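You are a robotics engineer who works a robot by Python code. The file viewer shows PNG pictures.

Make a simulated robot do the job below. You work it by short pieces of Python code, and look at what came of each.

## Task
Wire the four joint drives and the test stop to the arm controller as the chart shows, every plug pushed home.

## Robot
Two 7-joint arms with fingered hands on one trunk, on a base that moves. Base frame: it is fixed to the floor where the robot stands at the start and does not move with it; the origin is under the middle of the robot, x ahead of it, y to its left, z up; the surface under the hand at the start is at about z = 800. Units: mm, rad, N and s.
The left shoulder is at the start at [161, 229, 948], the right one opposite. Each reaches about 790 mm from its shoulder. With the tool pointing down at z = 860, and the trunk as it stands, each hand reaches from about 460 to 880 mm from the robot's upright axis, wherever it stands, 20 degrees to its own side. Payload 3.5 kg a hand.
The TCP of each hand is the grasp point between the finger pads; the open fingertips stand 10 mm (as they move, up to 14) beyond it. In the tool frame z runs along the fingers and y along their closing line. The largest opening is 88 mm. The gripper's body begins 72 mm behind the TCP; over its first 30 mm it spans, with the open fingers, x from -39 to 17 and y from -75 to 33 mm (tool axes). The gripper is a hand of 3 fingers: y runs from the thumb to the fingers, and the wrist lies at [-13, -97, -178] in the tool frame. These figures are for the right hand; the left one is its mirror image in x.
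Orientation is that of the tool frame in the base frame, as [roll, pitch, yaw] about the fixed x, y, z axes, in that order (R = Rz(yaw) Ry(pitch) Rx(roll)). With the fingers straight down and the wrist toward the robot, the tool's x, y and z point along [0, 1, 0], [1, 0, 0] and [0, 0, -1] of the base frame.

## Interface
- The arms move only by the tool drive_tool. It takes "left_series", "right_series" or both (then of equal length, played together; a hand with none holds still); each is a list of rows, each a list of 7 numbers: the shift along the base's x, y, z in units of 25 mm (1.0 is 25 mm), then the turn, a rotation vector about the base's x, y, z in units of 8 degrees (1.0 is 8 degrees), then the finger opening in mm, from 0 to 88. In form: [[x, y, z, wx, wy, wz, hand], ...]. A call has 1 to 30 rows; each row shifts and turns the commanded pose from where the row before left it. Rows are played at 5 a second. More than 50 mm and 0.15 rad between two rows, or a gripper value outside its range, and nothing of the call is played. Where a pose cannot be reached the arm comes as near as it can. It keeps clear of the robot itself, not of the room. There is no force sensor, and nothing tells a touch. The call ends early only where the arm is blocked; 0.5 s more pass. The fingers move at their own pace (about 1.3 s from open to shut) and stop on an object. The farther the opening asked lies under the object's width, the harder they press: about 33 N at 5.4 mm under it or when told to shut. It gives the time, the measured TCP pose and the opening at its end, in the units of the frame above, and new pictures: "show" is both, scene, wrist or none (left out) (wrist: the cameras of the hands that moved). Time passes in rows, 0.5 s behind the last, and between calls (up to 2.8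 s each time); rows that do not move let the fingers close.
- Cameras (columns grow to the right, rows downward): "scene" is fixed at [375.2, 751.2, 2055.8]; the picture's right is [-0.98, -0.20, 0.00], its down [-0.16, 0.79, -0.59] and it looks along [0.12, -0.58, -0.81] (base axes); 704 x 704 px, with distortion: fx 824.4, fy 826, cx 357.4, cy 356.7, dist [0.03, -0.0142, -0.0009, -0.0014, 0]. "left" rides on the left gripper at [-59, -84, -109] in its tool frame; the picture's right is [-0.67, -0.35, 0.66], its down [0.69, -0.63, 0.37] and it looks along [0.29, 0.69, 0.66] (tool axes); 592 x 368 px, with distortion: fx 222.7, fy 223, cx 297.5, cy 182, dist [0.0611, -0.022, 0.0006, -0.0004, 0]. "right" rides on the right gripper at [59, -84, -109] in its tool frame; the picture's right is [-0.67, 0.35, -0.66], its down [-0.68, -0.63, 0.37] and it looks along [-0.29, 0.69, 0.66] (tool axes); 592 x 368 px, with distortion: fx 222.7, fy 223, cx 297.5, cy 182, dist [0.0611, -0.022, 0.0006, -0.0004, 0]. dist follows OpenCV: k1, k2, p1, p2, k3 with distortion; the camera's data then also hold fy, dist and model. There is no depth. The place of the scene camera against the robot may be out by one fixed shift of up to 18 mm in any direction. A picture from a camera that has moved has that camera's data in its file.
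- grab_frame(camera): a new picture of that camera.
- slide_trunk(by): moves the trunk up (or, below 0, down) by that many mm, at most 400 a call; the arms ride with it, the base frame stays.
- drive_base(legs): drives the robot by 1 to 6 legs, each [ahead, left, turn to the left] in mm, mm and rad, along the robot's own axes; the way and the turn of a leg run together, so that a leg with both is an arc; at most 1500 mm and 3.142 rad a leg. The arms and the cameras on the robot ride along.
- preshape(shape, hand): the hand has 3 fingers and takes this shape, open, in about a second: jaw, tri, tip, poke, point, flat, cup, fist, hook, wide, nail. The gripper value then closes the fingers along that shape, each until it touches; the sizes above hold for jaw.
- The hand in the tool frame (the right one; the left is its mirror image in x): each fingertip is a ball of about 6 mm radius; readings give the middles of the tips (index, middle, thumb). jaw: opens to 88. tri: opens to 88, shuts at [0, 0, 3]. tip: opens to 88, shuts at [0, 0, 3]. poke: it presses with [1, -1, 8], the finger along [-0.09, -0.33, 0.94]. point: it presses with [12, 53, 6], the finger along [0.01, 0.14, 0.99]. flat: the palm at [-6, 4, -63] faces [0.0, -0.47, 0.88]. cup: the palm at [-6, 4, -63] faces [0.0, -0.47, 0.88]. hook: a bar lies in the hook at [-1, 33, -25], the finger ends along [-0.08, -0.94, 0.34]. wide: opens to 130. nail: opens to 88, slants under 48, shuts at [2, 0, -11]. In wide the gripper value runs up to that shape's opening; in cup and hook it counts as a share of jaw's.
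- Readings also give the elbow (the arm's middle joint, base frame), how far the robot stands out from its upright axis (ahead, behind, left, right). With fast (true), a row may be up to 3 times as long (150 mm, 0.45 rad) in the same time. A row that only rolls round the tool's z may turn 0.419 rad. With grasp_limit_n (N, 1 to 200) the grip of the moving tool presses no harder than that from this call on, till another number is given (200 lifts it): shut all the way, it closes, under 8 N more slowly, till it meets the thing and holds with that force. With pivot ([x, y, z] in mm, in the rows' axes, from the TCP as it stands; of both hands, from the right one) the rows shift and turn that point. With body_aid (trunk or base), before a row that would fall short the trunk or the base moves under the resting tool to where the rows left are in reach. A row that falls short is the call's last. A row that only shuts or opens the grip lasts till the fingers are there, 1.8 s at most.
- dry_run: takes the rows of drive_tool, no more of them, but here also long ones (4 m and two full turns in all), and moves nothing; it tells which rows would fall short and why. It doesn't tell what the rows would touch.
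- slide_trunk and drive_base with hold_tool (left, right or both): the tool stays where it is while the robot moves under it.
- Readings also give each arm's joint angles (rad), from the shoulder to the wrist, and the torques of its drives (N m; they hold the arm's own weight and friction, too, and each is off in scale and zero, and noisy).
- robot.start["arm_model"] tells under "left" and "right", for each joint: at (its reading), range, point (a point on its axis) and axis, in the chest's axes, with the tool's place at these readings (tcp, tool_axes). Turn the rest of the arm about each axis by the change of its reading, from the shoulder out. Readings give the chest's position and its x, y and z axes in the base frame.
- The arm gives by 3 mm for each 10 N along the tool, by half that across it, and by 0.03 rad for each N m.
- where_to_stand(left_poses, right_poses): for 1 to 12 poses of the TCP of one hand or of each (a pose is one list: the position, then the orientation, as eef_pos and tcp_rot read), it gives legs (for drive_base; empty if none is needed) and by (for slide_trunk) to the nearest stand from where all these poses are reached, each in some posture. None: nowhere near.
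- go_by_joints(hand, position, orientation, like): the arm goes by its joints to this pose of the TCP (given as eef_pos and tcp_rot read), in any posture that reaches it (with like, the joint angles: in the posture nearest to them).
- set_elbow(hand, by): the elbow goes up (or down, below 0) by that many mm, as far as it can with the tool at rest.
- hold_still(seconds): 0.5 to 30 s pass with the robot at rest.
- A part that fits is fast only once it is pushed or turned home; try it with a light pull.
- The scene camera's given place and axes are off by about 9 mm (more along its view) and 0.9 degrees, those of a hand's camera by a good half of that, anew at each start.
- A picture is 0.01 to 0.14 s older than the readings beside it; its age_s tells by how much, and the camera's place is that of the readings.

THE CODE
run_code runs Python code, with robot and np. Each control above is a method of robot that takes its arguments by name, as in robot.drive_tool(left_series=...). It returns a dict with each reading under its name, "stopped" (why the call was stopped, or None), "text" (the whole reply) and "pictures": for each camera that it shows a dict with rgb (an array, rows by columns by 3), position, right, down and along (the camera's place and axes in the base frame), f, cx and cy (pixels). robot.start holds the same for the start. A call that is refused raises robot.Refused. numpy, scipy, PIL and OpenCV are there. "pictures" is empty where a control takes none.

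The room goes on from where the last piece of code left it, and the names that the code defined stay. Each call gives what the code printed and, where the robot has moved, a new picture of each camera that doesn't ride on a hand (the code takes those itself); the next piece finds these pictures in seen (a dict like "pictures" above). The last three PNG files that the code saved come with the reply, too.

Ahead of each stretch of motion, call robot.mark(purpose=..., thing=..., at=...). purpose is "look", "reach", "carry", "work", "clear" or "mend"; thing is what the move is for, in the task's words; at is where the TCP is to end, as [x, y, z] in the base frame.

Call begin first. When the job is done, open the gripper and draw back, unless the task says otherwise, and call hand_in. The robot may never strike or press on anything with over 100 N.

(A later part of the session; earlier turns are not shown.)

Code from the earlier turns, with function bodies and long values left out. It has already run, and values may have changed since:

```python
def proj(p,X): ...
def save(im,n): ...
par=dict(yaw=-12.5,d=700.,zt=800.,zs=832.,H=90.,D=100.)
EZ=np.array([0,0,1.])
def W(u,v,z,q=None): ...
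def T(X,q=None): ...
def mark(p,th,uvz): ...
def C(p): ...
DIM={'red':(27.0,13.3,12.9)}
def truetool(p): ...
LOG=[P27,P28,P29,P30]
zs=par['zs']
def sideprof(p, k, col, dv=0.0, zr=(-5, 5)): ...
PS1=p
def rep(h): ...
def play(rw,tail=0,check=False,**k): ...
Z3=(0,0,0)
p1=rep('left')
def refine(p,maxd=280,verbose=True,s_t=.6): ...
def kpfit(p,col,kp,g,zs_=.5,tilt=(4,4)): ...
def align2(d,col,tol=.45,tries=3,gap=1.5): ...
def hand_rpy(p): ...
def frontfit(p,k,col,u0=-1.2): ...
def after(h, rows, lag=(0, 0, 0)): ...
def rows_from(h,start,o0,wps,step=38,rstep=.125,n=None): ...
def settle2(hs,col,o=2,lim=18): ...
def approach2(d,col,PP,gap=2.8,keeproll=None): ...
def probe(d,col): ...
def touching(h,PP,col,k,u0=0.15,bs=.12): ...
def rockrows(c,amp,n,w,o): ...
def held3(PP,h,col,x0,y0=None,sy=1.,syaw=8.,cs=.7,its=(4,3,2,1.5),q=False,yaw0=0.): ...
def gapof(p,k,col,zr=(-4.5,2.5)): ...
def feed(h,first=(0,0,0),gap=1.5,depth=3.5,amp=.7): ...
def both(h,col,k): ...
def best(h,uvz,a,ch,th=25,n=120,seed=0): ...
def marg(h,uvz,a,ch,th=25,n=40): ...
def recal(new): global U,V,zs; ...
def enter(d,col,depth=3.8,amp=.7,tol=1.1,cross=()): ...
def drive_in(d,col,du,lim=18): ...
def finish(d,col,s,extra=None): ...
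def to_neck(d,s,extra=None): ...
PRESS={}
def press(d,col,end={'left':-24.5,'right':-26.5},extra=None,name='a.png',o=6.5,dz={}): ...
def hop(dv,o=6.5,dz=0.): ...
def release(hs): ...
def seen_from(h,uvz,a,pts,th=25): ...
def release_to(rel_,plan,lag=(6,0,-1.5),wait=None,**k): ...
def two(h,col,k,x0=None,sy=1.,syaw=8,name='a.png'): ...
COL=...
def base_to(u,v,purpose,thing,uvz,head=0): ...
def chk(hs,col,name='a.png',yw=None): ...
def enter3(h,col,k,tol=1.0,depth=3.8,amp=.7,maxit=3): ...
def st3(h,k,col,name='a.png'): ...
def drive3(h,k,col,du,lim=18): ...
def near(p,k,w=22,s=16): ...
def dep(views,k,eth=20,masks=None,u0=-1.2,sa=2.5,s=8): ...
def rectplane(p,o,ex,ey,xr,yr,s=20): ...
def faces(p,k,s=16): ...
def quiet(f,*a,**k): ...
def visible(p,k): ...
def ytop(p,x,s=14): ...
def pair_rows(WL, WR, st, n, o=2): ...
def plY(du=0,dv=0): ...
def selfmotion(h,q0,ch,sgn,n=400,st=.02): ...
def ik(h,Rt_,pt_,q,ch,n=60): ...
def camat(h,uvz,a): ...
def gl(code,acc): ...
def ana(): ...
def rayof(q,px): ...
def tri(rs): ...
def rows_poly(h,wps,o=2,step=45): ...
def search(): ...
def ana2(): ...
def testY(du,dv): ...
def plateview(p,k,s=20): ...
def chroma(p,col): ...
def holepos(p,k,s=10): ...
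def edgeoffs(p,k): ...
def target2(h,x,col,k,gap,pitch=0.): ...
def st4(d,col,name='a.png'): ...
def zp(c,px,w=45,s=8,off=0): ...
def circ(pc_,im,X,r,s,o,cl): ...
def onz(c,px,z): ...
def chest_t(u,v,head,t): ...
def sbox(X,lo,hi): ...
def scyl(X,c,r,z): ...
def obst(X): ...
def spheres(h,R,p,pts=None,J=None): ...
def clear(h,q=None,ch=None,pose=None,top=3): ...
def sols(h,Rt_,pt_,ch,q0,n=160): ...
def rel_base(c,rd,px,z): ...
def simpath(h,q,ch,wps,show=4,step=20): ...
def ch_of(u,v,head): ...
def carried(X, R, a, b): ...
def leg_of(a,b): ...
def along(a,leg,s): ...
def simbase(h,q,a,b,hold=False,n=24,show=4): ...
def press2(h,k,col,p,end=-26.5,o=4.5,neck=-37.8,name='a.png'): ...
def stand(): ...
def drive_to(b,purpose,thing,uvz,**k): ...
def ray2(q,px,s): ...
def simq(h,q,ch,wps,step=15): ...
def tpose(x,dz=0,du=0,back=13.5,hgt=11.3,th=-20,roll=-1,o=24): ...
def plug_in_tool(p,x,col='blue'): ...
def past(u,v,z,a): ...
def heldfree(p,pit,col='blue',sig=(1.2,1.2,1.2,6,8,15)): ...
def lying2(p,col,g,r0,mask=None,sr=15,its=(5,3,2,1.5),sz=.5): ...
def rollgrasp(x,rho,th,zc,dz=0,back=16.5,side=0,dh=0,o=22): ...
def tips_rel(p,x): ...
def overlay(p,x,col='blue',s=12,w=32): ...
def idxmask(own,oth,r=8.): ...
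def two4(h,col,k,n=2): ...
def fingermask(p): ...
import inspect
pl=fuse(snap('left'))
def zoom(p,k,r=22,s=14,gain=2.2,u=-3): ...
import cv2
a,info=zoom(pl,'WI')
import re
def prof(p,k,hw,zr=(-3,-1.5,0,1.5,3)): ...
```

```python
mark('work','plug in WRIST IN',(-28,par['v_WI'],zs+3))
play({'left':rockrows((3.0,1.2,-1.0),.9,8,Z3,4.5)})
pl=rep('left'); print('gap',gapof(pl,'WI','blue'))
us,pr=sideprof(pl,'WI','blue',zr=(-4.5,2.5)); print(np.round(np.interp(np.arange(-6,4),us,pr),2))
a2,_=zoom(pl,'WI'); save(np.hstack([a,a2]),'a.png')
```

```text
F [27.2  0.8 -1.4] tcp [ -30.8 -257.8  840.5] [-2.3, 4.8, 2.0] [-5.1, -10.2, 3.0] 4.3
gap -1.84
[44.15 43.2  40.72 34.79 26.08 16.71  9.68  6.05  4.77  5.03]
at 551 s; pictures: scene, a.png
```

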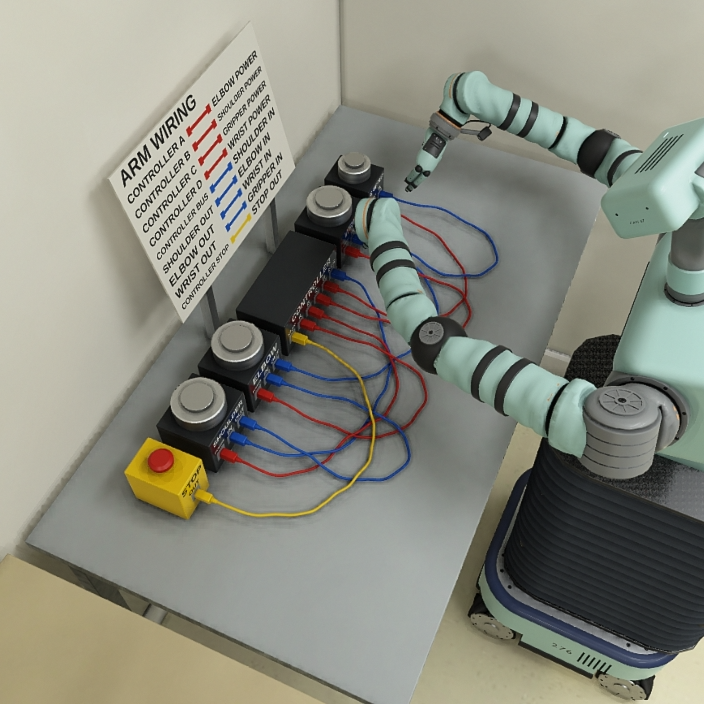

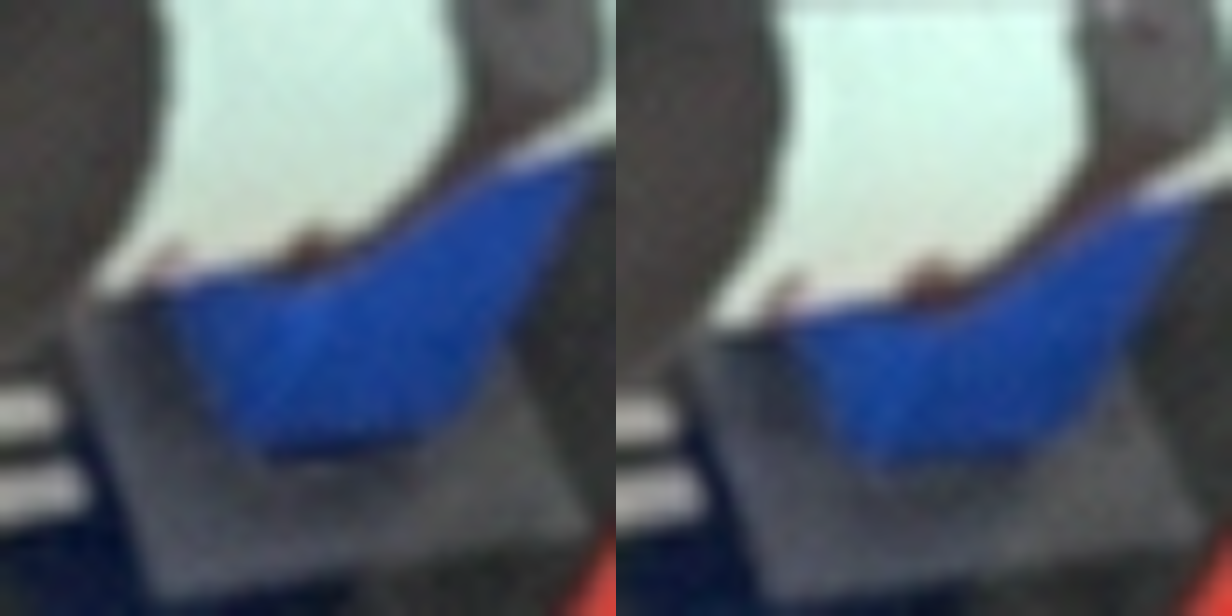

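```python
def lab(im,t):
    im=im.copy(); cv2.putText(im,t,(5,22),cv2.FONT_HERSHEY_SIMPLEX,.7,(0,255,0),2); return im
def zoom2(p,k,N=300,mm=15,gain=None,u=-3):
    pc=C(p); X=W(u,par['v_'+k],zs); c=proj(pc,X); d=np.linalg.norm(X-pc['position']); r=np.linalg.norm(proj(pc,X+EZ*mm)-proj(pc,X-EZ*mm))/2; r=max(r,mm*223/d)
    s=N/(2*r); M=np.array([[s,0,N/2-s*c[0]],[0,s,N/2-s*c[1]]]); im=cv2.warpAffine(p['rgb'],M,(N,N),flags=cv2.INTER_CUBIC).astype(float)
    g=gain or 110/max(np.median(im),20)*0.8
    return np.clip(im*min(g,3),0,255).astype(np.uint8)
ims=[lab(zoom2(pl,'WI'),'WI now')]+[lab(zoom2(pp,re.sub(r'\d+l?$','',key)),key+' '+pp['cam'][0]) for key,pp in PRESS.items()]
while len(ims)%6: ims.append(np.zeros_like(ims[0]))
save(np.vstack([np.hstack(ims[i:i+6]) for i in range(0,len(ims),6)]),'a.png')
print(len(LOG)); 
for i,d in enumerate(LOG):
    print(i,[(h,round(p['rd']['clock']),T(p['rd'][h+'_eef_pos']).round(0).tolist()) for h,p in d.items() if h in('left','right')])
```

```text
85
0 [('left', 98, [-42.0, 283.0, 874.0]), ('right', 98, [-45.0, -67.0, 875.0])]
1 [('left', 98, [-42.0, 283.0, 874.0]), ('right', 98, [-45.0, -67.0, 875.0])]
2 [('left', 102, [-166.0, 335.0, 846.0]), ('right', 102, [-150.0, -274.0, 846.0])]
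3 [('left', 108, [-42.0, 246.0, 836.0]), ('right', 108, [-44.0, -155.0, 836.0])]
4 [('left', 114, [-17.0, 244.0, 841.0]), ('right', 114, [-32.0, -157.0, 840.0])]
5 [('left', 117, [-14.0, 247.0, 839.0]), ('right', 117, [-30.0, -157.0, 840.0])]
6 [('left', 118, [-13.0, 246.0, 840.0])]
7 [('left', 119, [-18.0, 245.0, 839.0])]
8 [('left', 120, [-16.0, 245.0, 838.0])]
9 [('left', 121, [-10.0, 244.0, 840.0])]
10 [('right', 148, [-22.0, -154.0, 814.0])]
11 [('right', 166, [-28.0, -155.0, 840.0])]
12 [('right', 176, [-15.0, -154.0, 841.0])]
13 [('right', 180, [-34.0, -153.0, 838.0])]
14 [('left', 199, [-40.0, 83.0, 842.0]), ('right', 199, [-37.0, -256.0, 842.0])]
15 [('left', 200, [-32.0, 81.0, 839.0]), ('right', 200, [-32.0, -255.0, 840.0])]
16 [('left', 202, [-27.0, 80.0, 839.0]), ('right', 202, [-29.0, -254.0, 843.0])]
17 [('left', 204, [-19.0, 81.0, 840.0]), ('right', 204, [-29.0, -253.0, 843.0])]
18 [('left', 204, [-19.0, 81.0, 840.0])]
19 [('left', 206, [-37.0, 81.0, 836.0]), ('right', 206, [-34.0, -255.0, 842.0])]
20 [('left', 208, [-32.0, 79.0, 838.0])]
21 [('right', 214, [-25.0, -253.0, 841.0])]
22 [('right', 216, [-17.0, -254.0, 842.0])]
23 [('right', 222, [-33.0, -252.0, 838.0])]
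24 [('left', 226, [-292.0, 449.0, 840.0]), ('right', 226, [-233.0, -149.0, 842.0])]
25 [('left', 242, [-39.0, -87.0, 838.0]), ('right', 242, [-41.0, -359.0, 840.0])]
26 [('left', 243, [-32.0, -86.0, 839.0]), ('right', 243, [-30.0, -359.0, 839.0])]
27 [('left', 244, [-32.0, -87.0, 839.0]), ('right', 244, [-29.0, -357.0, 839.0])]
28 [('left', 244, [-32.0, -88.0, 841.0]), ('right', 244, [-29.0, -356.0, 839.0])]
29 [('left', 246, [-26.0, -87.0, 841.0]), ('right', 246, [-24.0, -355.0, 839.0])]
30 [('left', 249, [-19.0, -87.0, 840.0]), ('right', 249, [-16.0, -356.0, 840.0])]
31 [('left', 254, [-31.0, -89.0, 842.0])]
32 [('right', 254, [-33.0, -358.0, 834.0])]
33 [('left', 256, [-39.0, -53.0, 837.0]), ('right', 256, [-39.0, -359.0, 840.0])]
34 [('left', 259, [-32.0, -54.0, 840.0])]
35 [('right', 259, [-32.0, -359.0, 840.0])]
36 [('left', 264, [-22.0, -19.0, 837.0])]
37 [('left', 268, [-29.0, -17.0, 835.0])]
38 [('left', 299, [-33.0, -122.0, 841.0]), ('right', 299, [-51.0, -261.0, 867.0])]
39 [('left', 301, [-26.0, -122.0, 843.0])]
40 [('left', 303, [-18.0, -123.0, 843.0])]
41 [('left', 307, [-31.0, -123.0, 840.0])]
42 [('left', 311, [-51.0, -79.0, 870.0]), ('right', 311, [-31.0, -224.0, 840.0])]
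43 [('left', 311, [-51.0, -79.0, 870.0]), ('right', 311, [-30.0, -219.0, 840.0])]
44 [('left', 312, [-51.0, -79.0, 870.0]), ('right', 312, [-32.0, -220.0, 840.0])]
45 [('left', 313, [-51.0, -79.0, 870.0]), ('right', 313, [-31.0, -221.0, 840.0])]
46 [('right', 315, [-26.0, -221.0, 840.0])]
47 [('left', 315, [-51.0, -79.0, 870.0]), ('right', 315, [-26.0, -221.0, 840.0])]
48 [('right', 317, [-18.0, -219.0, 838.0])]
49 [('left', 317, [-51.0, -79.0, 871.0]), ('right', 317, [-18.0, -219.0, 838.0])]
50 [('right', 322, [-33.0, -218.0, 840.0])]
51 [('left', 357, [-47.0, 214.0, 840.0]), ('right', 357, [-56.0, 68.0, 870.0])]
52 [('left', 358, [-33.0, 211.0, 840.0]), ('right', 358, [-56.0, 68.0, 869.0])]
53 [('left', 360, [-27.0, 211.0, 840.0]), ('right', 360, [-57.0, 68.0, 870.0])]
54 [('left', 362, [-17.0, 210.0, 840.0]), ('right', 362, [-57.0, 68.0, 870.0])]
55 [('left', 368, [-32.0, 210.0, 842.0])]
56 [('left', 371, [-50.0, 258.0, 867.0]), ('right', 371, [-41.0, 119.0, 841.0])]
57 [('left', 372, [-50.0, 258.0, 868.0]), ('right', 372, [-32.0, 115.0, 839.0])]
58 [('left', 374, [-50.0, 258.0, 868.0]), ('right', 374, [-26.0, 116.0, 838.0])]
59 [('left', 376, [-50.0, 258.0, 868.0]), ('right', 376, [-17.0, 118.0, 838.0])]
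60 [('right', 380, [-33.0, 117.0, 841.0])]
61 [('right', 388, [-31.0, 149.0, 841.0])]
62 [('left', 431, [-35.0, 360.0, 841.0]), ('right', 431, [-34.0, 16.0, 837.0])]
63 [('left', 432, [-35.0, 359.0, 840.0]), ('right', 432, [-34.0, 16.0, 837.0])]
64 [('left', 434, [-30.0, 360.0, 839.0]), ('right', 434, [-27.0, 16.0, 838.0])]
65 [('left', 436, [-20.0, 359.0, 840.0]), ('right', 436, [-19.0, 16.0, 839.0])]
66 [('left', 442, [-33.0, 360.0, 842.0])]
67 [('right', 442, [-38.0, 17.0, 838.0])]
68 [('right', 451, [-31.0, -52.0, 841.0])]
69 [('right', 456, [-32.0, -85.0, 842.0])]
70 [('left', 507, [-52.0, -149.0, 872.0]), ('right', 507, [-47.0, -289.0, 842.0])]
71 [('left', 508, [-52.0, -149.0, 872.0]), ('right', 508, [-31.0, -287.0, 840.0])]
72 [('left', 509, [-52.0, -149.0, 872.0]), ('right', 509, [-33.0, -289.0, 842.0])]
73 [('left', 509, [-52.0, -149.0, 872.0]), ('right', 509, [-32.0, -288.0, 840.0])]
74 [('left', 511, [-52.0, -149.0, 872.0]), ('right', 511, [-29.0, -288.0, 841.0])]
75 [('left', 512, [-52.0, -149.0, 872.0]), ('right', 512, [-25.0, -287.0, 840.0])]
76 [('left', 514, [-53.0, -149.0, 872.0]), ('right', 514, [-17.0, -288.0, 841.0])]
77 [('right', 519, [-32.0, -287.0, 842.0])]
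78 [('left', 531, [-51.0, -251.0, 873.0]), ('right', 531, [-51.0, -391.0, 839.0])]
79 [('left', 533, [-51.0, -251.0, 873.0]), ('right', 533, [-33.0, -392.0, 841.0])]
80 [('left', 534, [-51.0, -251.0, 873.0]), ('right', 534, [-31.0, -388.0, 838.0])]
81 [('left', 536, [-51.0, -251.0, 873.0]), ('right', 536, [-23.0, -387.0, 839.0])]
82 [('left', 538, [-52.0, -251.0, 873.0]), ('right', 538, [-16.0, -391.0, 840.0])]
83 [('right', 544, [-31.0, -391.0, 840.0])]
84 [('left', 549, [-30.0, -259.0, 841.0])]
at 551 s; pictures: a.png
```

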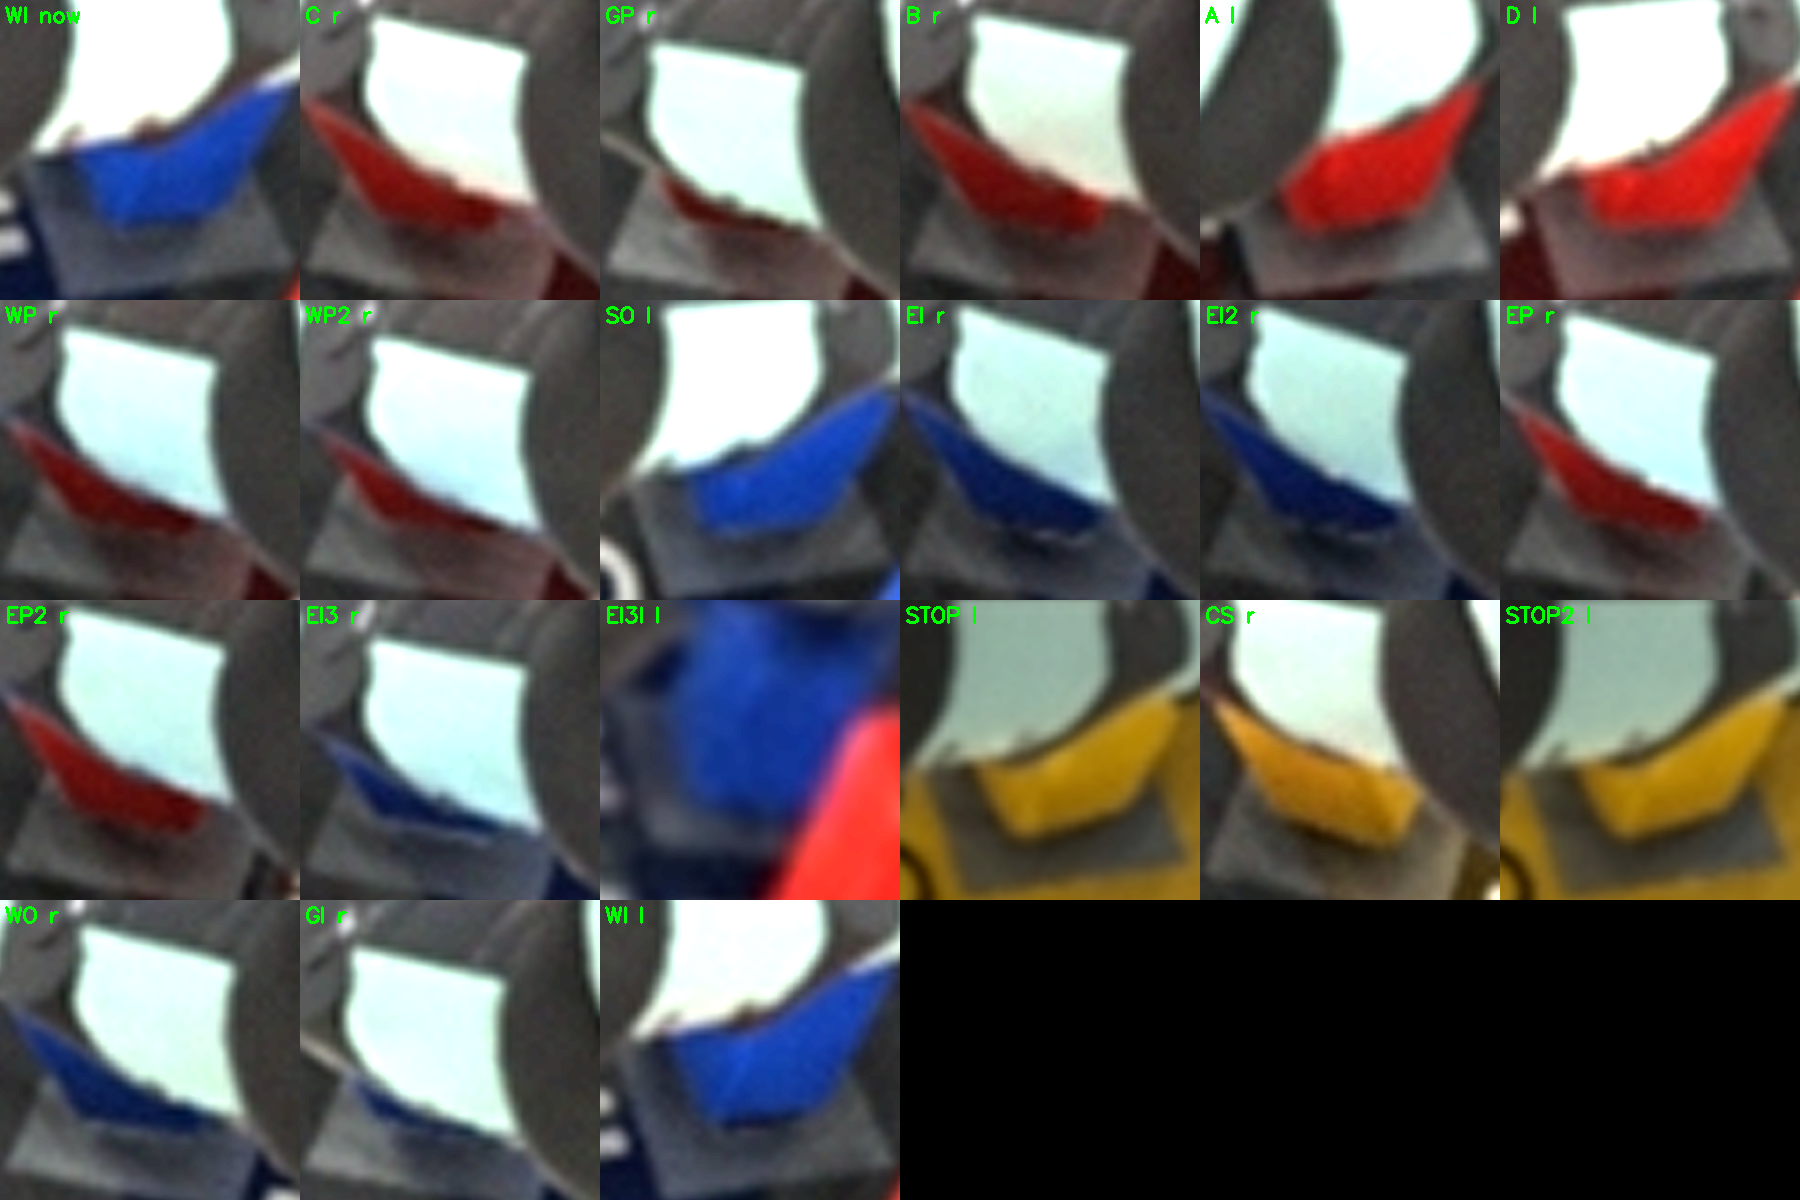

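```python
def allpics():
    seen_=set(); out=[]
    def walk(x,nm,d=0):
        if isinstance(x,dict):
            if 'rgb' in x and 'rd' in x and x.get('cam') in('left','right'):
                key=(x['cam'],x['rd']['clock'])
                if key not in seen_: seen_.add(key); out.append((nm,x))
            elif d<2:
                for k_,y in list(x.items()): walk(y,nm+'.'+str(k_),d+1)
        elif isinstance(x,(list,tuple)) and d<2 and len(x)<500:
            for i,y in enumerate(x): walk(y,nm+'.%d'%i,d+1)
    for nm,x in list(globals().items()):
        if not nm.startswith('_') and nm not in('seen',): walk(x,nm)
    return sorted(out,key=lambda x:x[1]['rd']['clock'])
AP=allpics(); print(len(AP))
def views(k,t0,maxd=190):
    o=[]
    for nm,p_ in AP:
        if p_['rd']['clock']<t0: continue
        try: pc=C(p_)
        except Exception: continue
        X=W(-3,par['v_'+k],zs); d=np.linalg.norm(X-pc['position']); c=proj(pc,X)
        if d<maxd and np.dot(X-pc['position'],pc['along'])>0 and 10<c[0]<582 and 10<c[1]<358: o.append((nm,p_,d))
    return o
rows_=[]
for k,t0 in [('BUS',178),('SI',121),('EO',207),('SP',50),('WI',220)]:
    vs=views(k,t0); print(k,[(nm,p_['cam'][0],round(p_['rd']['clock']),round(d)) for nm,p_,d in vs])
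```

```text
Traceback (most recent call last):
  File "code339", line 15, in <module>
    AP=allpics(); print(len(AP))
  File "code339", line 13, in allpics
    if not nm.startswith('_') and nm not in('seen',): walk(x,nm)
                                                      ~~~~^^^^^^
  File "code339", line 9, in walk
    for k_,y in list(x.items()): walk(y,nm+'.'+str(k_),d+1)
                                 ~~~~^^^^^^^^^^^^^^^^^^^^^^
  File "code339", line 6, in walk
    key=(x['cam'],x['rd']['clock'])
                  ~~~~~~~^^^^^^^^^
TypeError: 'NoneType' object is not subscriptable
at 551 s; pictures: none, as the robot has not moved
```

```python
def allpics():
    seen_=set(); out=[]
    def walk(x,nm,d=0):
        if isinstance(x,dict):
            if 'rgb' in x and x.get('rd') and x.get('cam') in('left','right'):
                key=(x['cam'],x['rd']['clock'])
                if key not in seen_: seen_.add(key); out.append((nm,x))
            elif d<2:
                for k_,y in list(x.items()): walk(y,nm+'.'+str(k_),d+1)
        elif isinstance(x,(list,tuple)) and d<2 and len(x)<500:
            for i,y in enumerate(x): walk(y,nm+'.%d'%i,d+1)
    for nm,x in list(globals().items()):
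        if not nm.startswith('_') and nm not in('seen','AP'): walk(x,nm)
    return sorted(out,key=lambda x:x[1]['rd']['clock'])
AP=allpics(); print(len(AP))
def views_(k,t0,maxd=190):
    o=[]
    for nm,p_ in AP:
        if p_['rd']['clock']<t0: continue
        try: pc=C(p_)
        except Exception: continue
        X=W(-3,par['v_'+k],zs); d=np.linalg.norm(X-pc['position']); c=proj(pc,X)
        if d<maxd and np.dot(X-pc['position'],pc['along'])>0 and 10<c[0]<582 and 10<c[1]<358: o.append((nm,p_,d))
    return o
for k,t0 in [('BUS',178),('SI',121),('EO',207),('SP',50),('WI',220)]:
    vs=views_(k,t0); print(k,[(nm,p_['cam'][0],round(p_['rd']['clock']),round(d)) for nm,p_,d in vs]); print()
```

```text
Traceback (most recent call last):
  File "code340", line 15, in <module>
    AP=allpics(); print(len(AP))
  File "code340", line 13, in allpics
    if not nm.startswith('_') and nm not in('seen','AP'): walk(x,nm)
                                                          ~~~~^^^^^^
  File "code340", line 9, in walk
    for k_,y in list(x.items()): walk(y,nm+'.'+str(k_),d+1)
                                 ~~~~^^^^^^^^^^^^^^^^^^^^^^
  File "code340", line 6, in walk
    key=(x['cam'],x['rd']['clock'])
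                  ~~~~~~~^^^^^^^^^
KeyError: 'clock'
at 551 s; pictures: none, as the robot has not moved
```

```python
def allpics():
    seen_=set(); out=[]
    def walk(x,nm,d=0):
        if isinstance(x,dict):
            if 'rgb' in x:
                if x.get('rd') and 'clock' in x['rd'] and x.get('cam') in('left','right'):
                    key=(x['cam'],x['rd']['clock'])
                    if key not in seen_: seen_.add(key); out.append((nm,x))
            elif d<2:
                for k_,y in list(x.items()): walk(y,nm+'.'+str(k_),d+1)
        elif isinstance(x,(list,tuple)) and d<2 and len(x)<500:
            for i,y in enumerate(x): walk(y,nm+'.%d'%i,d+1)
    for nm,x in list(globals().items()):
        if not nm.startswith('_') and nm not in('seen','AP'): walk(x,nm)
    return sorted(out,key=lambda x:x[1]['rd']['clock'])
AP=allpics(); print(len(AP))
def views_(k,t0,maxd=190):
    o=[]
    for nm,p_ in AP:
        if p_['rd']['clock']<t0: continue
        try: pc=C(p_)
        except Exception: continue
        X=W(-3,par['v_'+k],zs); d=np.linalg.norm(X-pc['position']); c=proj(pc,X)
        if d<maxd and np.dot(X-pc['position'],pc['along'])>0 and 10<c[0]<582 and 10<c[1]<358: o.append((nm,p_,d))
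    return o
for k,t0 in [('BUS',178),('SI',121),('EO',207),('SP',50),('WI',220)]:
    vs=views_(k,t0); print(k,[(nm,p_['cam'][0],round(p_['rd']['clock']),round(d)) for nm,p_,d in vs]); print()
```

```text
202
BUS [('LOG.13.right', 'r', 180, 160), ('LOG.38.left', 'l', 299, 188), ('LOG.39.left', 'l', 301, 184), ('LOG.40.left', 'l', 303, 179), ('LOG.41.left', 'l', 307, 185), ('LOG.48.right', 'r', 317, 189)]

SI [('PS1', 'l', 125, 172), ('LOG.51.left', 'l', 357, 166), ('LOG.52.left', 'l', 358, 154), ('LOG.53.left', 'l', 360, 150), ('LOG.54.left', 'l', 362, 141), ('LOG.55.left', 'l', 368, 155)]

EO [('LOG.20.left', 'l', 208, 166), ('LOG.56.right', 'r', 371, 155), ('LOG.57.right', 'r', 372, 145), ('LOG.58.right', 'r', 374, 140), ('LOG.59.right', 'r', 376, 132), ('LOG.60.right', 'r', 380, 147), ('PRESS.EI2', 'r', 382, 147), ('PRESS.EI3', 'r', 396, 149)]

SP [('vw.2', 'l', 108, 161), ('LOG.4.left', 'l', 114, 141), ('Q.left', 'l', 117, 137), ('LOG.6.left', 'l', 118, 136), ('LOG.7.left', 'l', 119, 141), ('LOG.8.left', 'l', 120, 140), ('LOG.9.left', 'l', 121, 135), ('PS1', 'l', 125, 159), ('p1', 'l', 134, 172), ('LOG.54.left', 'l', 362, 133)]

WI [('LOG.23.right', 'r', 222, 159), ('LOG.42.right', 'r', 311, 147), ('LOG.43.right', 'r', 311, 145), ('LOG.44.right', 'r', 312, 146), ('LOG.45.right', 'r', 313, 146), ('LOG.46.right', 'r', 315, 142), ('LOG.48.right', 'r', 317, 134), ('LOG.50.right', 'r', 322, 147), ('PRESS.WP2', 'r', 323, 147), ('LOG.70.right', 'r', 507, 190), ('LOG.71.right', 'r', 508, 177), ('LOG.72.right', 'r', 509, 180), ('LOG.73.right', 'r', 509, 179), ('LOG.74.right', 'r', 511, 176), ('LOG.75.right', 'r', 512, 174), ('LOG.76.right', 'r', 514, 169), ('LOG.77.right', 'r', 519, 178), ('d.left', 'l', 549, 166), ('pl', 'l', 551, 166)]
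at 551 s; pictures: none, as the robot has not moved
```

```python
ims=[]
for k,t0,sel in [('BUS',178,None),('SI',121,None),('EO',207,[0,1,2,4,5,7]),('SP',50,[0,1,6,7,8,9])]:
    vs=views_(k,t0); vs=vs if sel is None else [vs[i] for i in sel]
    for nm,p_,d in vs[:6]:
        if 'd' not in p_: refine(p_,verbose=False)
        try: g=gapof(p_,k,COL[k])
        except Exception: g=None
        ims.append(lab(zoom2(p_,k),'%s %s %d %s'%(k,p_['cam'][0],p_['rd']['clock'],g)))
while len(ims)%6: ims.append(np.zeros_like(ims[0]))
save(np.vstack([np.hstack(ims[i:i+6]) for i in range(0,len(ims),6)]),'a.png')
```

```text
at 551 s; pictures: a.png
```

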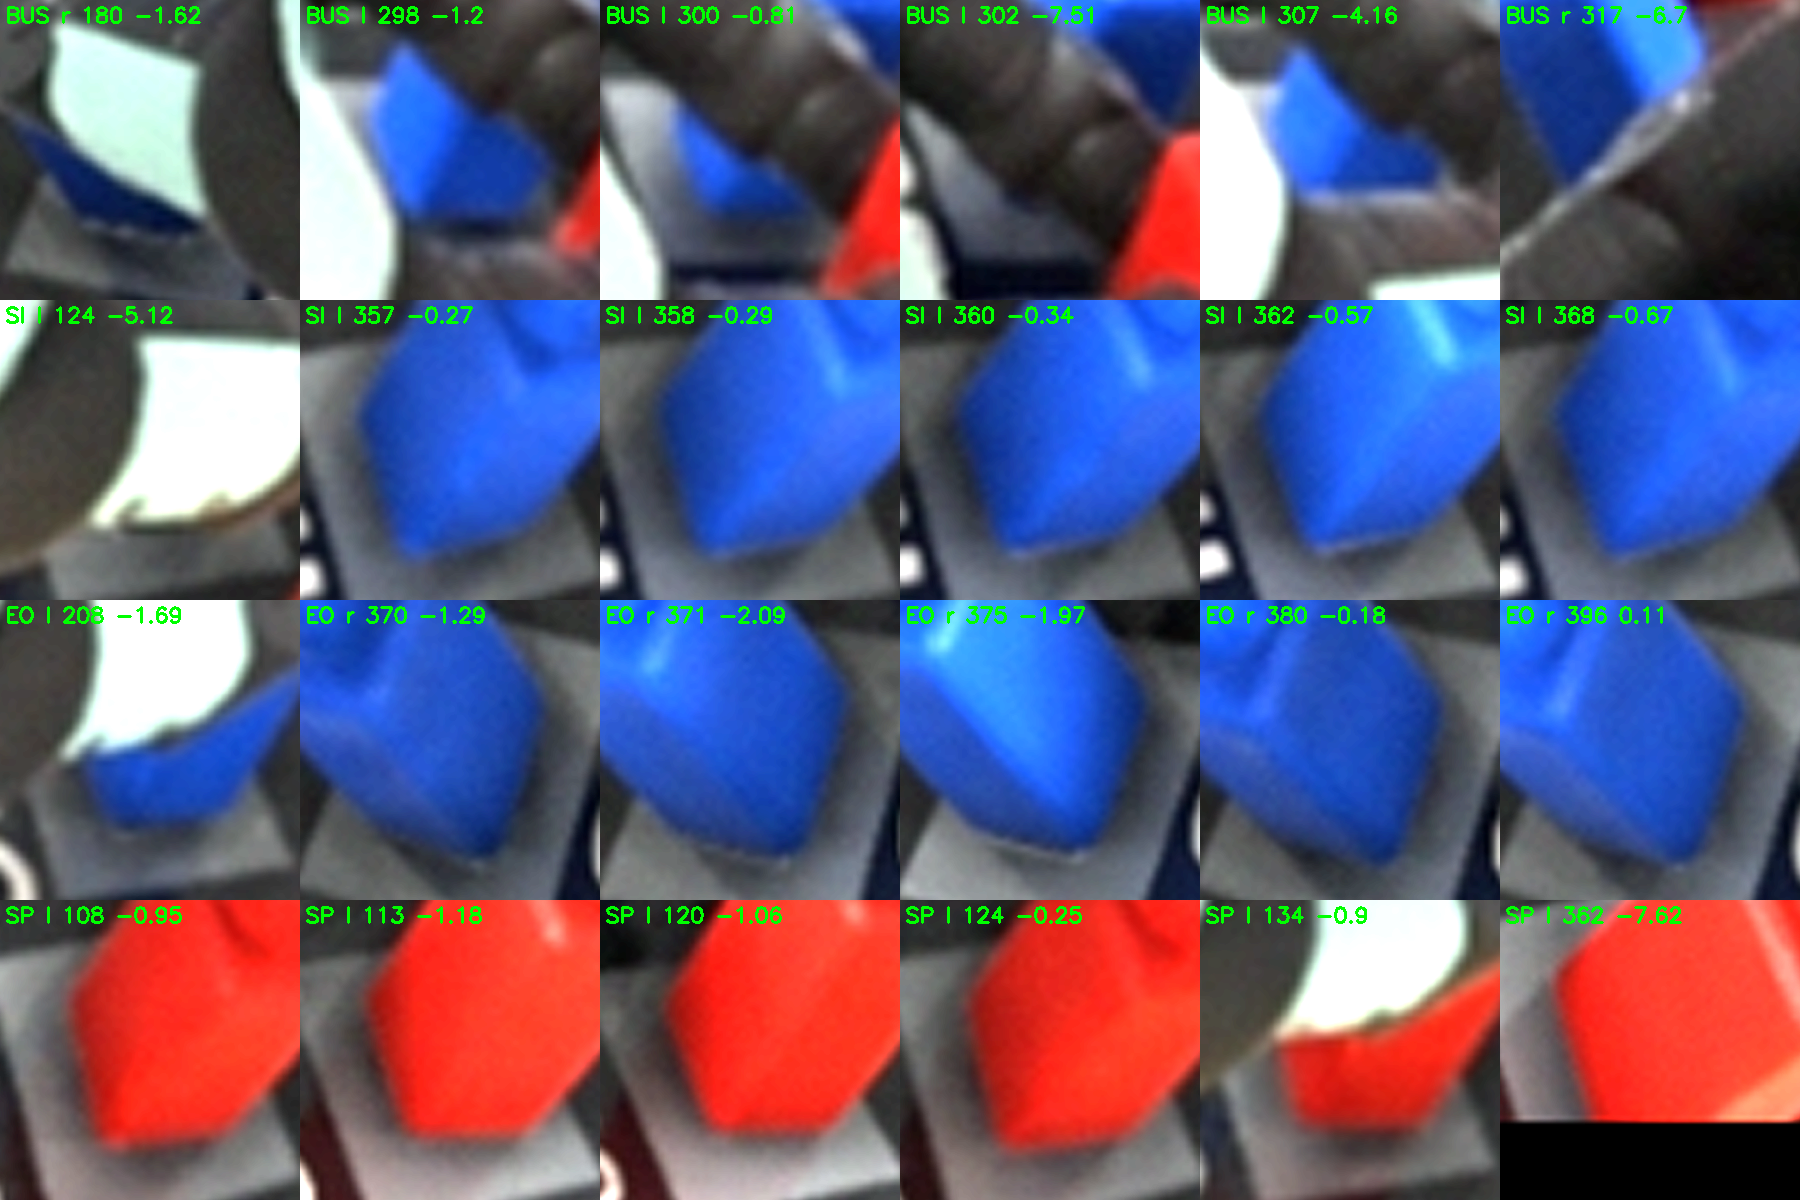

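```python
import io,contextlib
def fit1(p_,k):
    if 'd' not in p_: refine(p_,verbose=False)
    with contextlib.redirect_stdout(io.StringIO()) as f:
        x,im=dep([p_],k,masks=[fingermask(p_)],sa=1.0)
    return f.getvalue().strip().split('in hole: ')[-1],im
cases=[('WI',LOG[50]['right']),('WI',PRESS['WP2']),('WI',LOG[42]['right']),('WI',LOG[44]['right']),('WI',LOG[48]['right']),
('EI',PRESS['EP']),('EI',PRESS['EP2']),('EO',LOG[60]['right']),('EO',PRESS['EI3']),('EO',LOG[57]['right']),('EO',LOG[59]['right']),
('D',PRESS['C']),('C',PRESS['B']),('A',PRESS['CS']),('A',LOG[62]['right']),('A',LOG[65]['right']),('GP',LOG[77]['right']),
('SI',LOG[55]['left']),('SI',LOG[52]['left']),('SI',LOG[54]['left']),('SP',PS1),('WP',pl),('WP',PRESS['WI']),('C',LOG[41]['left']),('C',LOG[38]['left']),('C',LOG[40]['left'])]
ims=[]
for k,p_ in cases:
    try: s,im=fit1(p_,k)
    except Exception as e: s='err '+str(e)
    print(k,p_['cam'][0],round(p_['rd']['clock']),s,'gap',gapof(p_,k,COL[k])); ims.append(lab(zoom2(p_,k,N=256),'%s %s %d'%(k,p_['cam'][0],p_['rd']['clock'])))
while len(ims)%7: ims.append(np.zeros_like(ims[0]))
save(np.vstack([np.hstack(ims[i:i+7]) for i in range(0,len(ims),7)]),'a.png')
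```

```text
WI r 322 face u -1.75 +-0.43 vz [-0.15  0.05] rpy [-1.2 -0.3  0.4] bias [0.07] res 0.16 [78] gap -1.07
WI r 323 face u -1.90 +-0.43 vz [-0.19  0.1 ] rpy [-0.8 -0.1  0.5] bias [0.11] res 0.23 [79] gap -1.34
WI r 311 face u -1.57 +-0.38 vz [-0.19 -0.02] rpy [-1.1 -0.3  0.3] bias [0.04] res 0.17 [85] gap -0.72
WI r 312 face u -1.66 +-0.39 vz [-0.22 -0.02] rpy [-0.9 -0.1  0.2] bias [0.06] res 0.2 [85] gap -1.04
WI r 317 face u -1.64 +-0.32 vz [-0.24 -0.06] rpy [-2.1  0.5  0.4] bias [0.03] res 0.18 [97] gap -1.35
EI r 388 face u -2.50 +-0.44 vz [0.02 0.16] rpy [-1.2 -1.   0.9] bias [0.06] res 0.18 [79] gap -2.21
EI r 390 face u -2.60 +-0.42 vz [0.01 0.15] rpy [-1.4 -0.8  1.1] bias [0.07] res 0.15 [80] gap -1.48
EO r 380 face u -1.21 +-0.44 vz [-0.17  0.09] rpy [-2.3 -0.5  2.2] bias [0.09] res 0.2 [77] gap -0.18
EO r 396 face u -1.40 +-0.44 vz [-0.18  0.14] rpy [-2.2 -0.5  2.2] bias [0.12] res 0.16 [76] gap 0.11
EO r 372 face u -1.93 +-0.38 vz [0.02 0.33] rpy [-1.7  0.9 -0.1] bias [0.15] res 0.17 [85] gap -2.09
EO r 376 face u -1.68 +-0.31 vz [0.04 0.26] rpy [-2.6  1.5  0.1] bias [0.07] res 0.18 [99] gap -1.97
D r 456 face u -1.10 +-0.39 vz [0.09 0.09] rpy [ 3.3 -1.1 -0.3] bias [-0.] res 0.18 [103] gap -2.02
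C r 451 face u -1.86 +-0.38 vz [-0.02  0.09] rpy [ 1.6 -2.1 -0.1] bias [0.03] res 0.17 [102] gap -2.01
A r 442 face u -0.84 +-0.43 vz [-0.08  0.14] rpy [-3.9  0.3  1.4] bias [0.08] res 0.17 [96] gap -0.31
A r 431 face u -0.86 +-0.34 vz [0.03 0.17] rpy [-4.2  2.  -0.4] bias [0.07] res 0.16 [111] gap -1.47
A r 436 face u -0.73 +-0.28 vz [0.05 0.06] rpy [-4.6  2.4 -0.3] bias [0.01] res 0.18 [122] gap -1.51
code137:3: RuntimeWarning: invalid value encountered in scalar divide
  return round(float((w*us).sum()/w.sum()),2)
GP r 519 face u -0.58 +-0.55 vz [-0.04 -0.  ] rpy [-5.4 -0.2  1.3] bias [-0.01] res 0.15 [28] gap nan
SI l 368 face u -1.49 +-0.44 vz [0.28 0.14] rpy [ 1.1  0.8 -0.1] bias [0.2] res 0.17 [70] gap -0.67
SI l 358 face u -1.32 +-0.41 vz [0.29 0.12] rpy [ 0.2  0.8 -0.2] bias [0.19] res 0.17 [74] gap -0.29
SI l 362 face u -1.11 +-0.33 vz [0.26 0.06] rpy [ 1.7  1.3 -0.3] bias [0.14] res 0.13 [85] gap -0.57
SP l 125 face u -1.58 +-0.40 vz [0.4 0. ] rpy [ 5.5 -2.2 -1.5] bias [0.16] res 0.14 [91] gap -0.25
WP l 551 face u -1.68 +-0.37 vz [0.21 0.02] rpy [-0.3 -1.3 -0. ] bias [0.07] res 0.17 [99] gap -1.3
WP l 549 face u -1.73 +-0.37 vz [0.21 0.02] rpy [-0.  -1.3 -0. ] bias [0.07] res 0.17 [98] gap -1.64
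C l 307 face u -1.93 +-0.37 vz [0.32 0.01] rpy [ 1.5 -2.2 -0.5] bias [0.1] res 0.14 [99] gap -1.05
C l 299 face u -1.82 +-0.37 vz [ 0.32 -0.01] rpy [ 1.5 -2.2 -0.7] bias [0.08] res 0.17 [95] gap -1.02
C l 303 face u -1.61 +-0.30 vz [ 0.24 -0.04] rpy [ 2.8 -1.9 -0.8] bias [0.01] res 0.15 [110] gap -1.27
at 551 s; pictures: a.png
```

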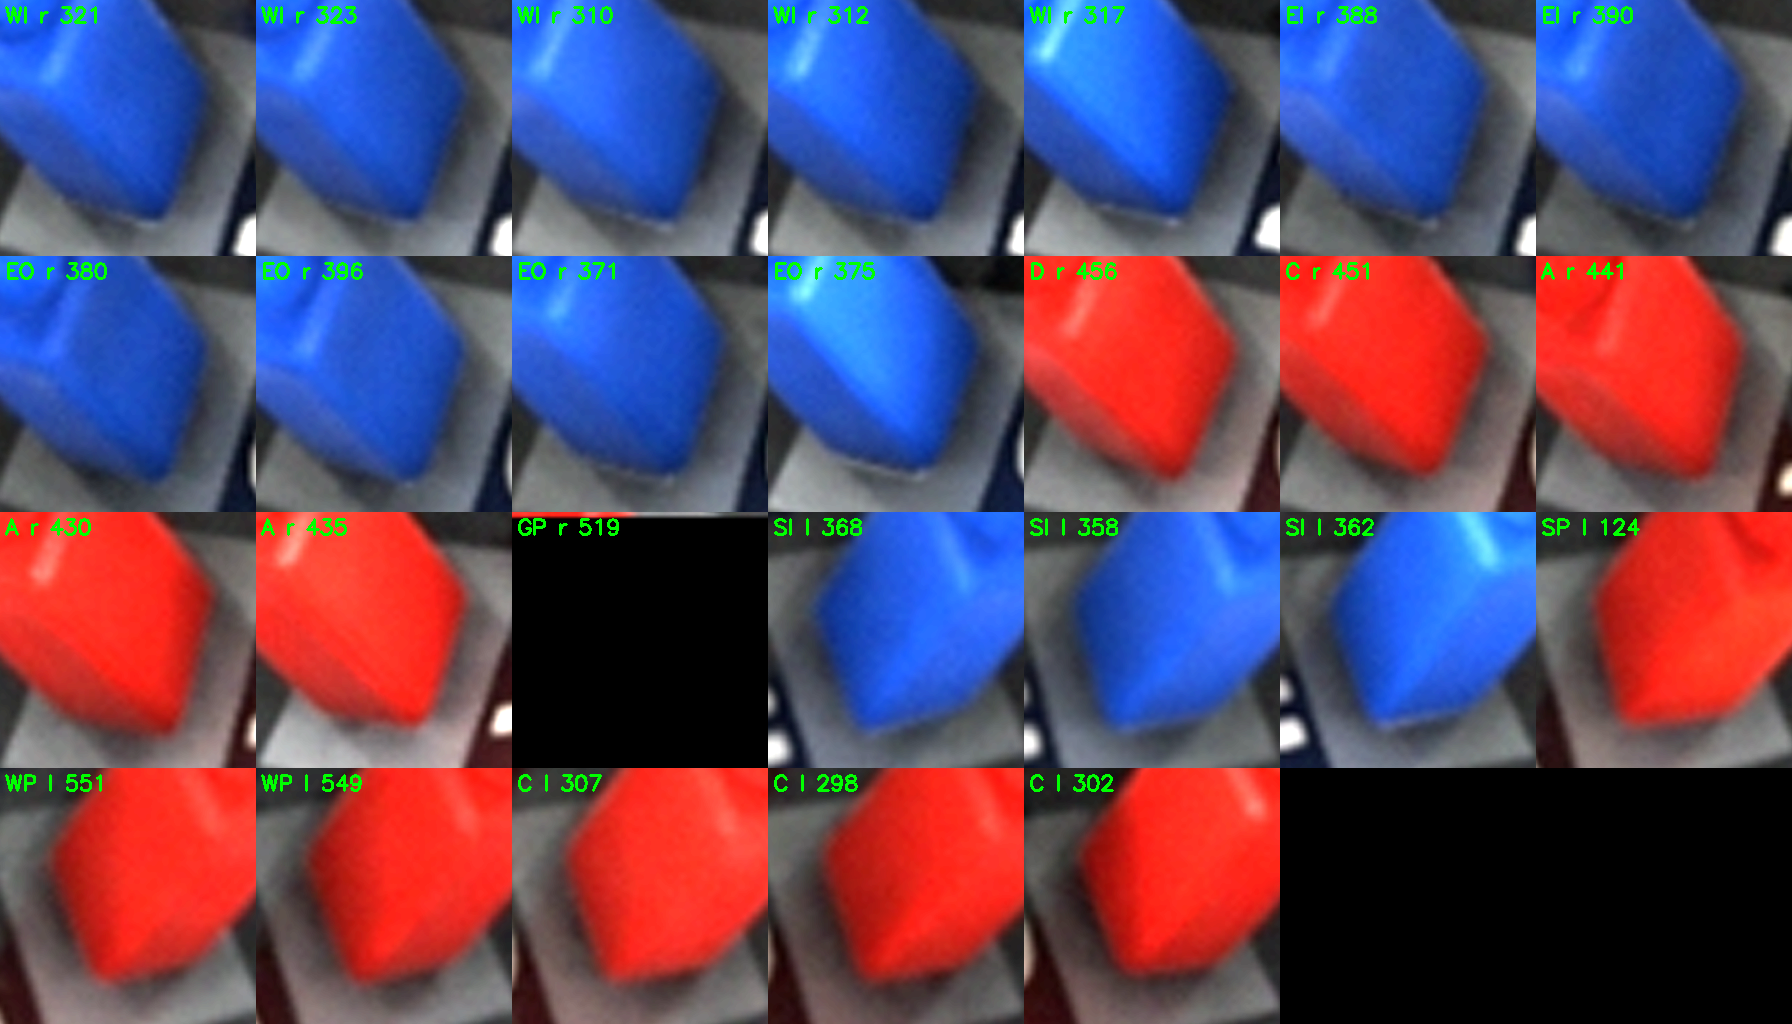

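```python
cs=[('WI',LOG[23]['right'],'short'),('EI',PRESS['EI'],'short'),('BUS',LOG[13]['right'],'?'),('EI',PRESS['EI3'],'home'),('WO',PRESS['WO'],'home'),('WI',PRESS['WI'],'short'),('EO',LOG[20]['left'],'?'),('WI',pl,'home'),('SO',PRESS['SO'],'home'),('BUS',LOG[38]['left'],'?')]
ims=[]
for k,p_,t in cs:
    h=p_['cam']; tt=T(truetool(p_)[1]); R_t=truetool(p_)[0]; ft=np.array(p_['rd'][h+'_fingertips'])
    tips=[T(truetool(p_)[1]+R_t@f)-np.array([0,par['v_'+k],zs]) for f in (ft[0],ft[2])]
    print(k,h,t,'gap',gapof(p_,k,'blue'),'tips',np.round(tips,1).tolist())
    ims.append(lab(zoom2(p_,k,N=360,mm=12),'%s %s %s'%(k,h[0],t)))
save(np.vstack([np.hstack(ims[:5]),np.hstack(ims[5:])]),'a.png')
```

```text
WI right short gap -0.79 tips [[-32.5, 6.3, 0.8], [-35.1, -9.1, 0.1]]
EI right short gap -1.97 tips [[-35.5, 6.8, 1.0], [-35.2, -6.1, 0.5]]
BUS right ? gap -1.62 tips [[-35.1, 7.2, 0.8], [-36.2, -8.0, 1.9]]
EI right home gap -0.98 tips [[-34.4, 6.0, 2.2], [-34.1, -8.6, 4.3]]
WO right home gap -1.29 tips [[-33.0, 6.0, 3.3], [-35.7, -7.3, 3.4]]
WI left short gap -2.62 tips [[-32.9, -8.1, 2.5], [-34.6, 6.3, 0.3]]
EO left ? gap -1.69 tips [[-33.3, -7.0, -0.7], [-35.3, 7.6, -0.5]]
WI left home gap -1.84 tips [[-32.1, -7.4, 2.4], [-34.1, 7.6, 0.3]]
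SO left home gap -0.49 tips [[-32.8, -6.0, 2.6], [-34.6, 8.3, 3.0]]
BUS left ? gap -1.2 tips [[-33.9, 25.8, 3.4], [-34.1, 46.5, 3.7]]
at 551 s; pictures: a.png
```

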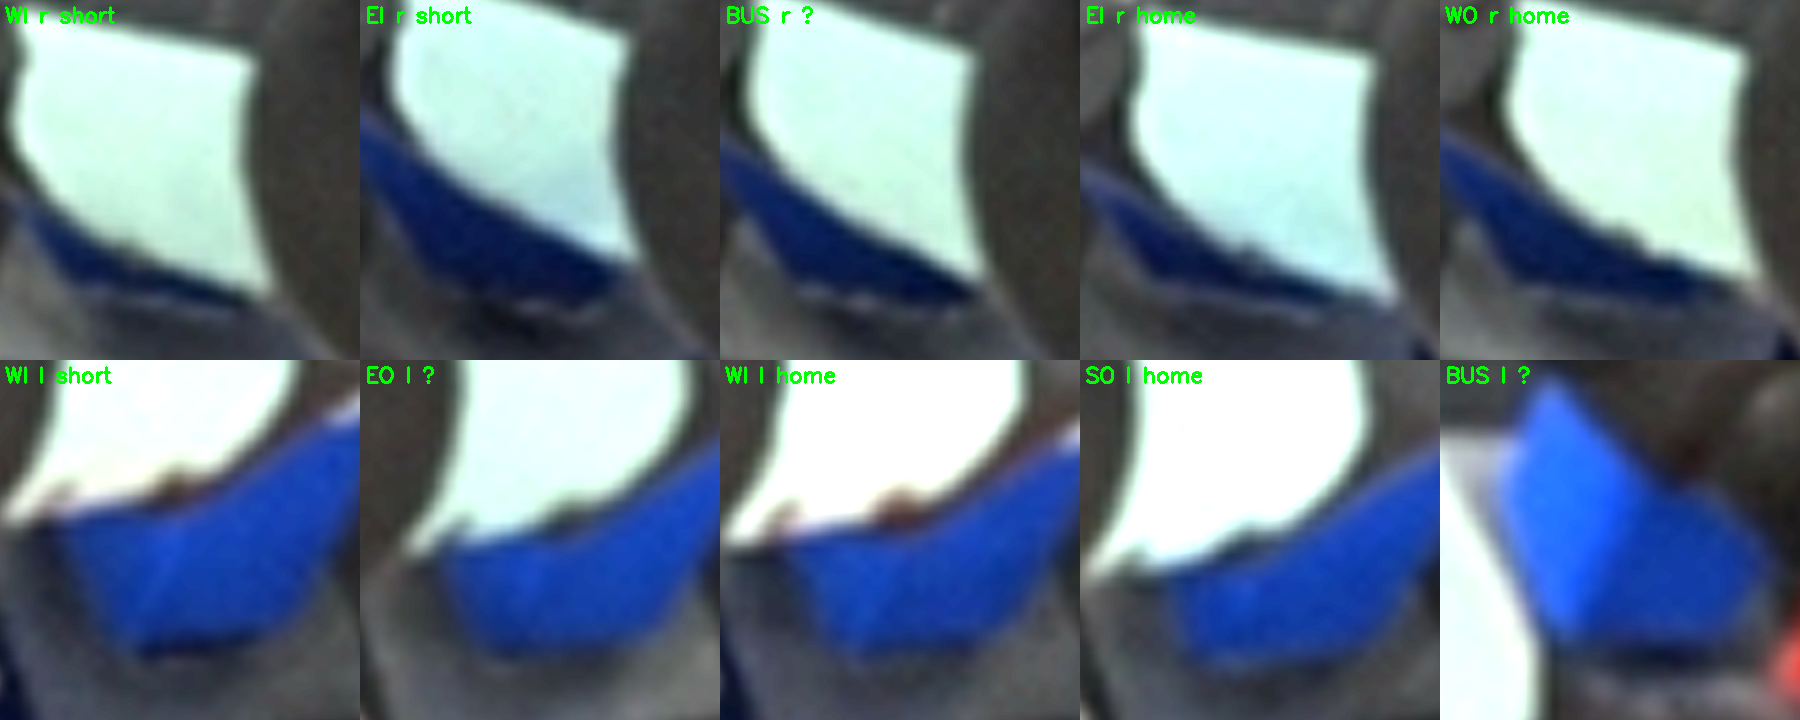

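```python
last={'A':PRESS['A'],'B':PRESS['B'],'C':PRESS['C'],'D':PRESS['D'],'EP':PRESS['EP2'],'WP':PRESS['WP2'],'GP':PRESS['GP'],'SP':p1,'SI':PS1,'SO':PRESS['SO'],'EI':PRESS['EI3'],'WO':PRESS['WO'],'GI':PRESS['GI'],'STOP':PRESS['STOP2'],'CS':PRESS['CS'],'BUS':LOG[13]['right'],'EO':LOG[20]['left'],'WI':pl}
for k,p_ in last.items():
    h=p_['cam']; R_t,t_=truetool(p_); ft=np.array(p_['rd'][h+'_fingertips'])
    tips=np.array([T(t_+R_t@f)-np.array([0,par['v_'+k],zs]) for f in (ft[0],ft[2])])
    print('%-5s'%k,h[0],round(p_['rd']['clock']),'gap',gapof(p_,k,COL[k]),'mean u',tips[:,0].mean().round(1),np.round(tips,1).tolist())
print([(nm,p_['cam'][0],round(p_['rd']['clock'])) for nm,p_ in AP if 120<p_['rd']['clock']<140])
```

```text
A     l 268 gap -1.69 mean u -34.5 [[-34.3, -1.3, -4.9], [-34.7, 5.4, -4.2]]
B     r 451 gap -1.72 mean u -34.0 [[-33.1, 5.7, 3.1], [-34.8, -7.9, 2.4]]
C     r 456 gap -1.85 mean u -33.9 [[-33.1, 7.0, 2.8], [-34.7, -6.5, 3.4]]
D     l 307 gap -1.03 mean u -33.5 [[-32.5, -6.7, 1.5], [-34.5, 7.7, 2.1]]
EP    r 390 gap -1.88 mean u -33.5 [[-32.2, 8.6, 2.0], [-34.8, -7.5, 1.5]]
WP    r 323 gap -1.16 mean u -33.4 [[-32.4, 6.3, 2.8], [-34.5, -7.8, 3.8]]
GP    r 259 gap -0.6 mean u -32.8 [[-31.7, 6.8, -0.4], [-33.9, -10.2, 0.3]]
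SP    l 134 gap -0.9 mean u -38.0 [[-38.1, -6.5, -2.0], [-37.9, 8.6, -1.0]]
SI    l 125 gap -5.12 mean u -38.7 [[-38.4, -15.1, -1.4], [-39.0, 16.7, -1.5]]
SO    l 368 gap -0.49 mean u -33.7 [[-32.8, -6.0, 2.6], [-34.6, 8.3, 3.0]]
EI    r 396 gap -0.98 mean u -34.2 [[-34.4, 6.0, 2.2], [-34.1, -8.6, 4.3]]
WO    r 519 gap -1.29 mean u -34.3 [[-33.0, 6.0, 3.3], [-35.7, -7.3, 3.4]]
GI    r 544 gap 0.04 mean u -32.7 [[-32.1, 7.0, -0.2], [-33.2, -8.5, 1.3]]
STOP  l 445 gap -1.13 mean u -32.6 [[-31.7, -7.3, 3.2], [-33.5, 8.6, 2.1]]
CS    r 442 gap -1.57 mean u -40.3 [[-42.1, 1.9, 1.5], [-38.6, -8.3, 0.2]]
BUS   r 180 gap -1.62 mean u -35.6 [[-35.1, 7.2, 0.8], [-36.2, -8.0, 1.9]]
EO    l 208 gap -1.69 mean u -34.3 [[-33.3, -7.0, -0.7], [-35.3, 7.6, -0.5]]
WI    l 551 gap -1.84 mean u -33.1 [[-32.1, -7.4, 2.4], [-34.1, 7.6, 0.3]]
[('LOG.9.left', 'l', 121), ('SEQ.1', 'r', 125), ('PS1', 'l', 125), ('SEQ.2', 'r', 128), ('SEQ.3', 'r', 129), ('p1', 'l', 134), ('pR', 'r', 137)]
at 551 s; pictures: none, as the robot has not moved
```

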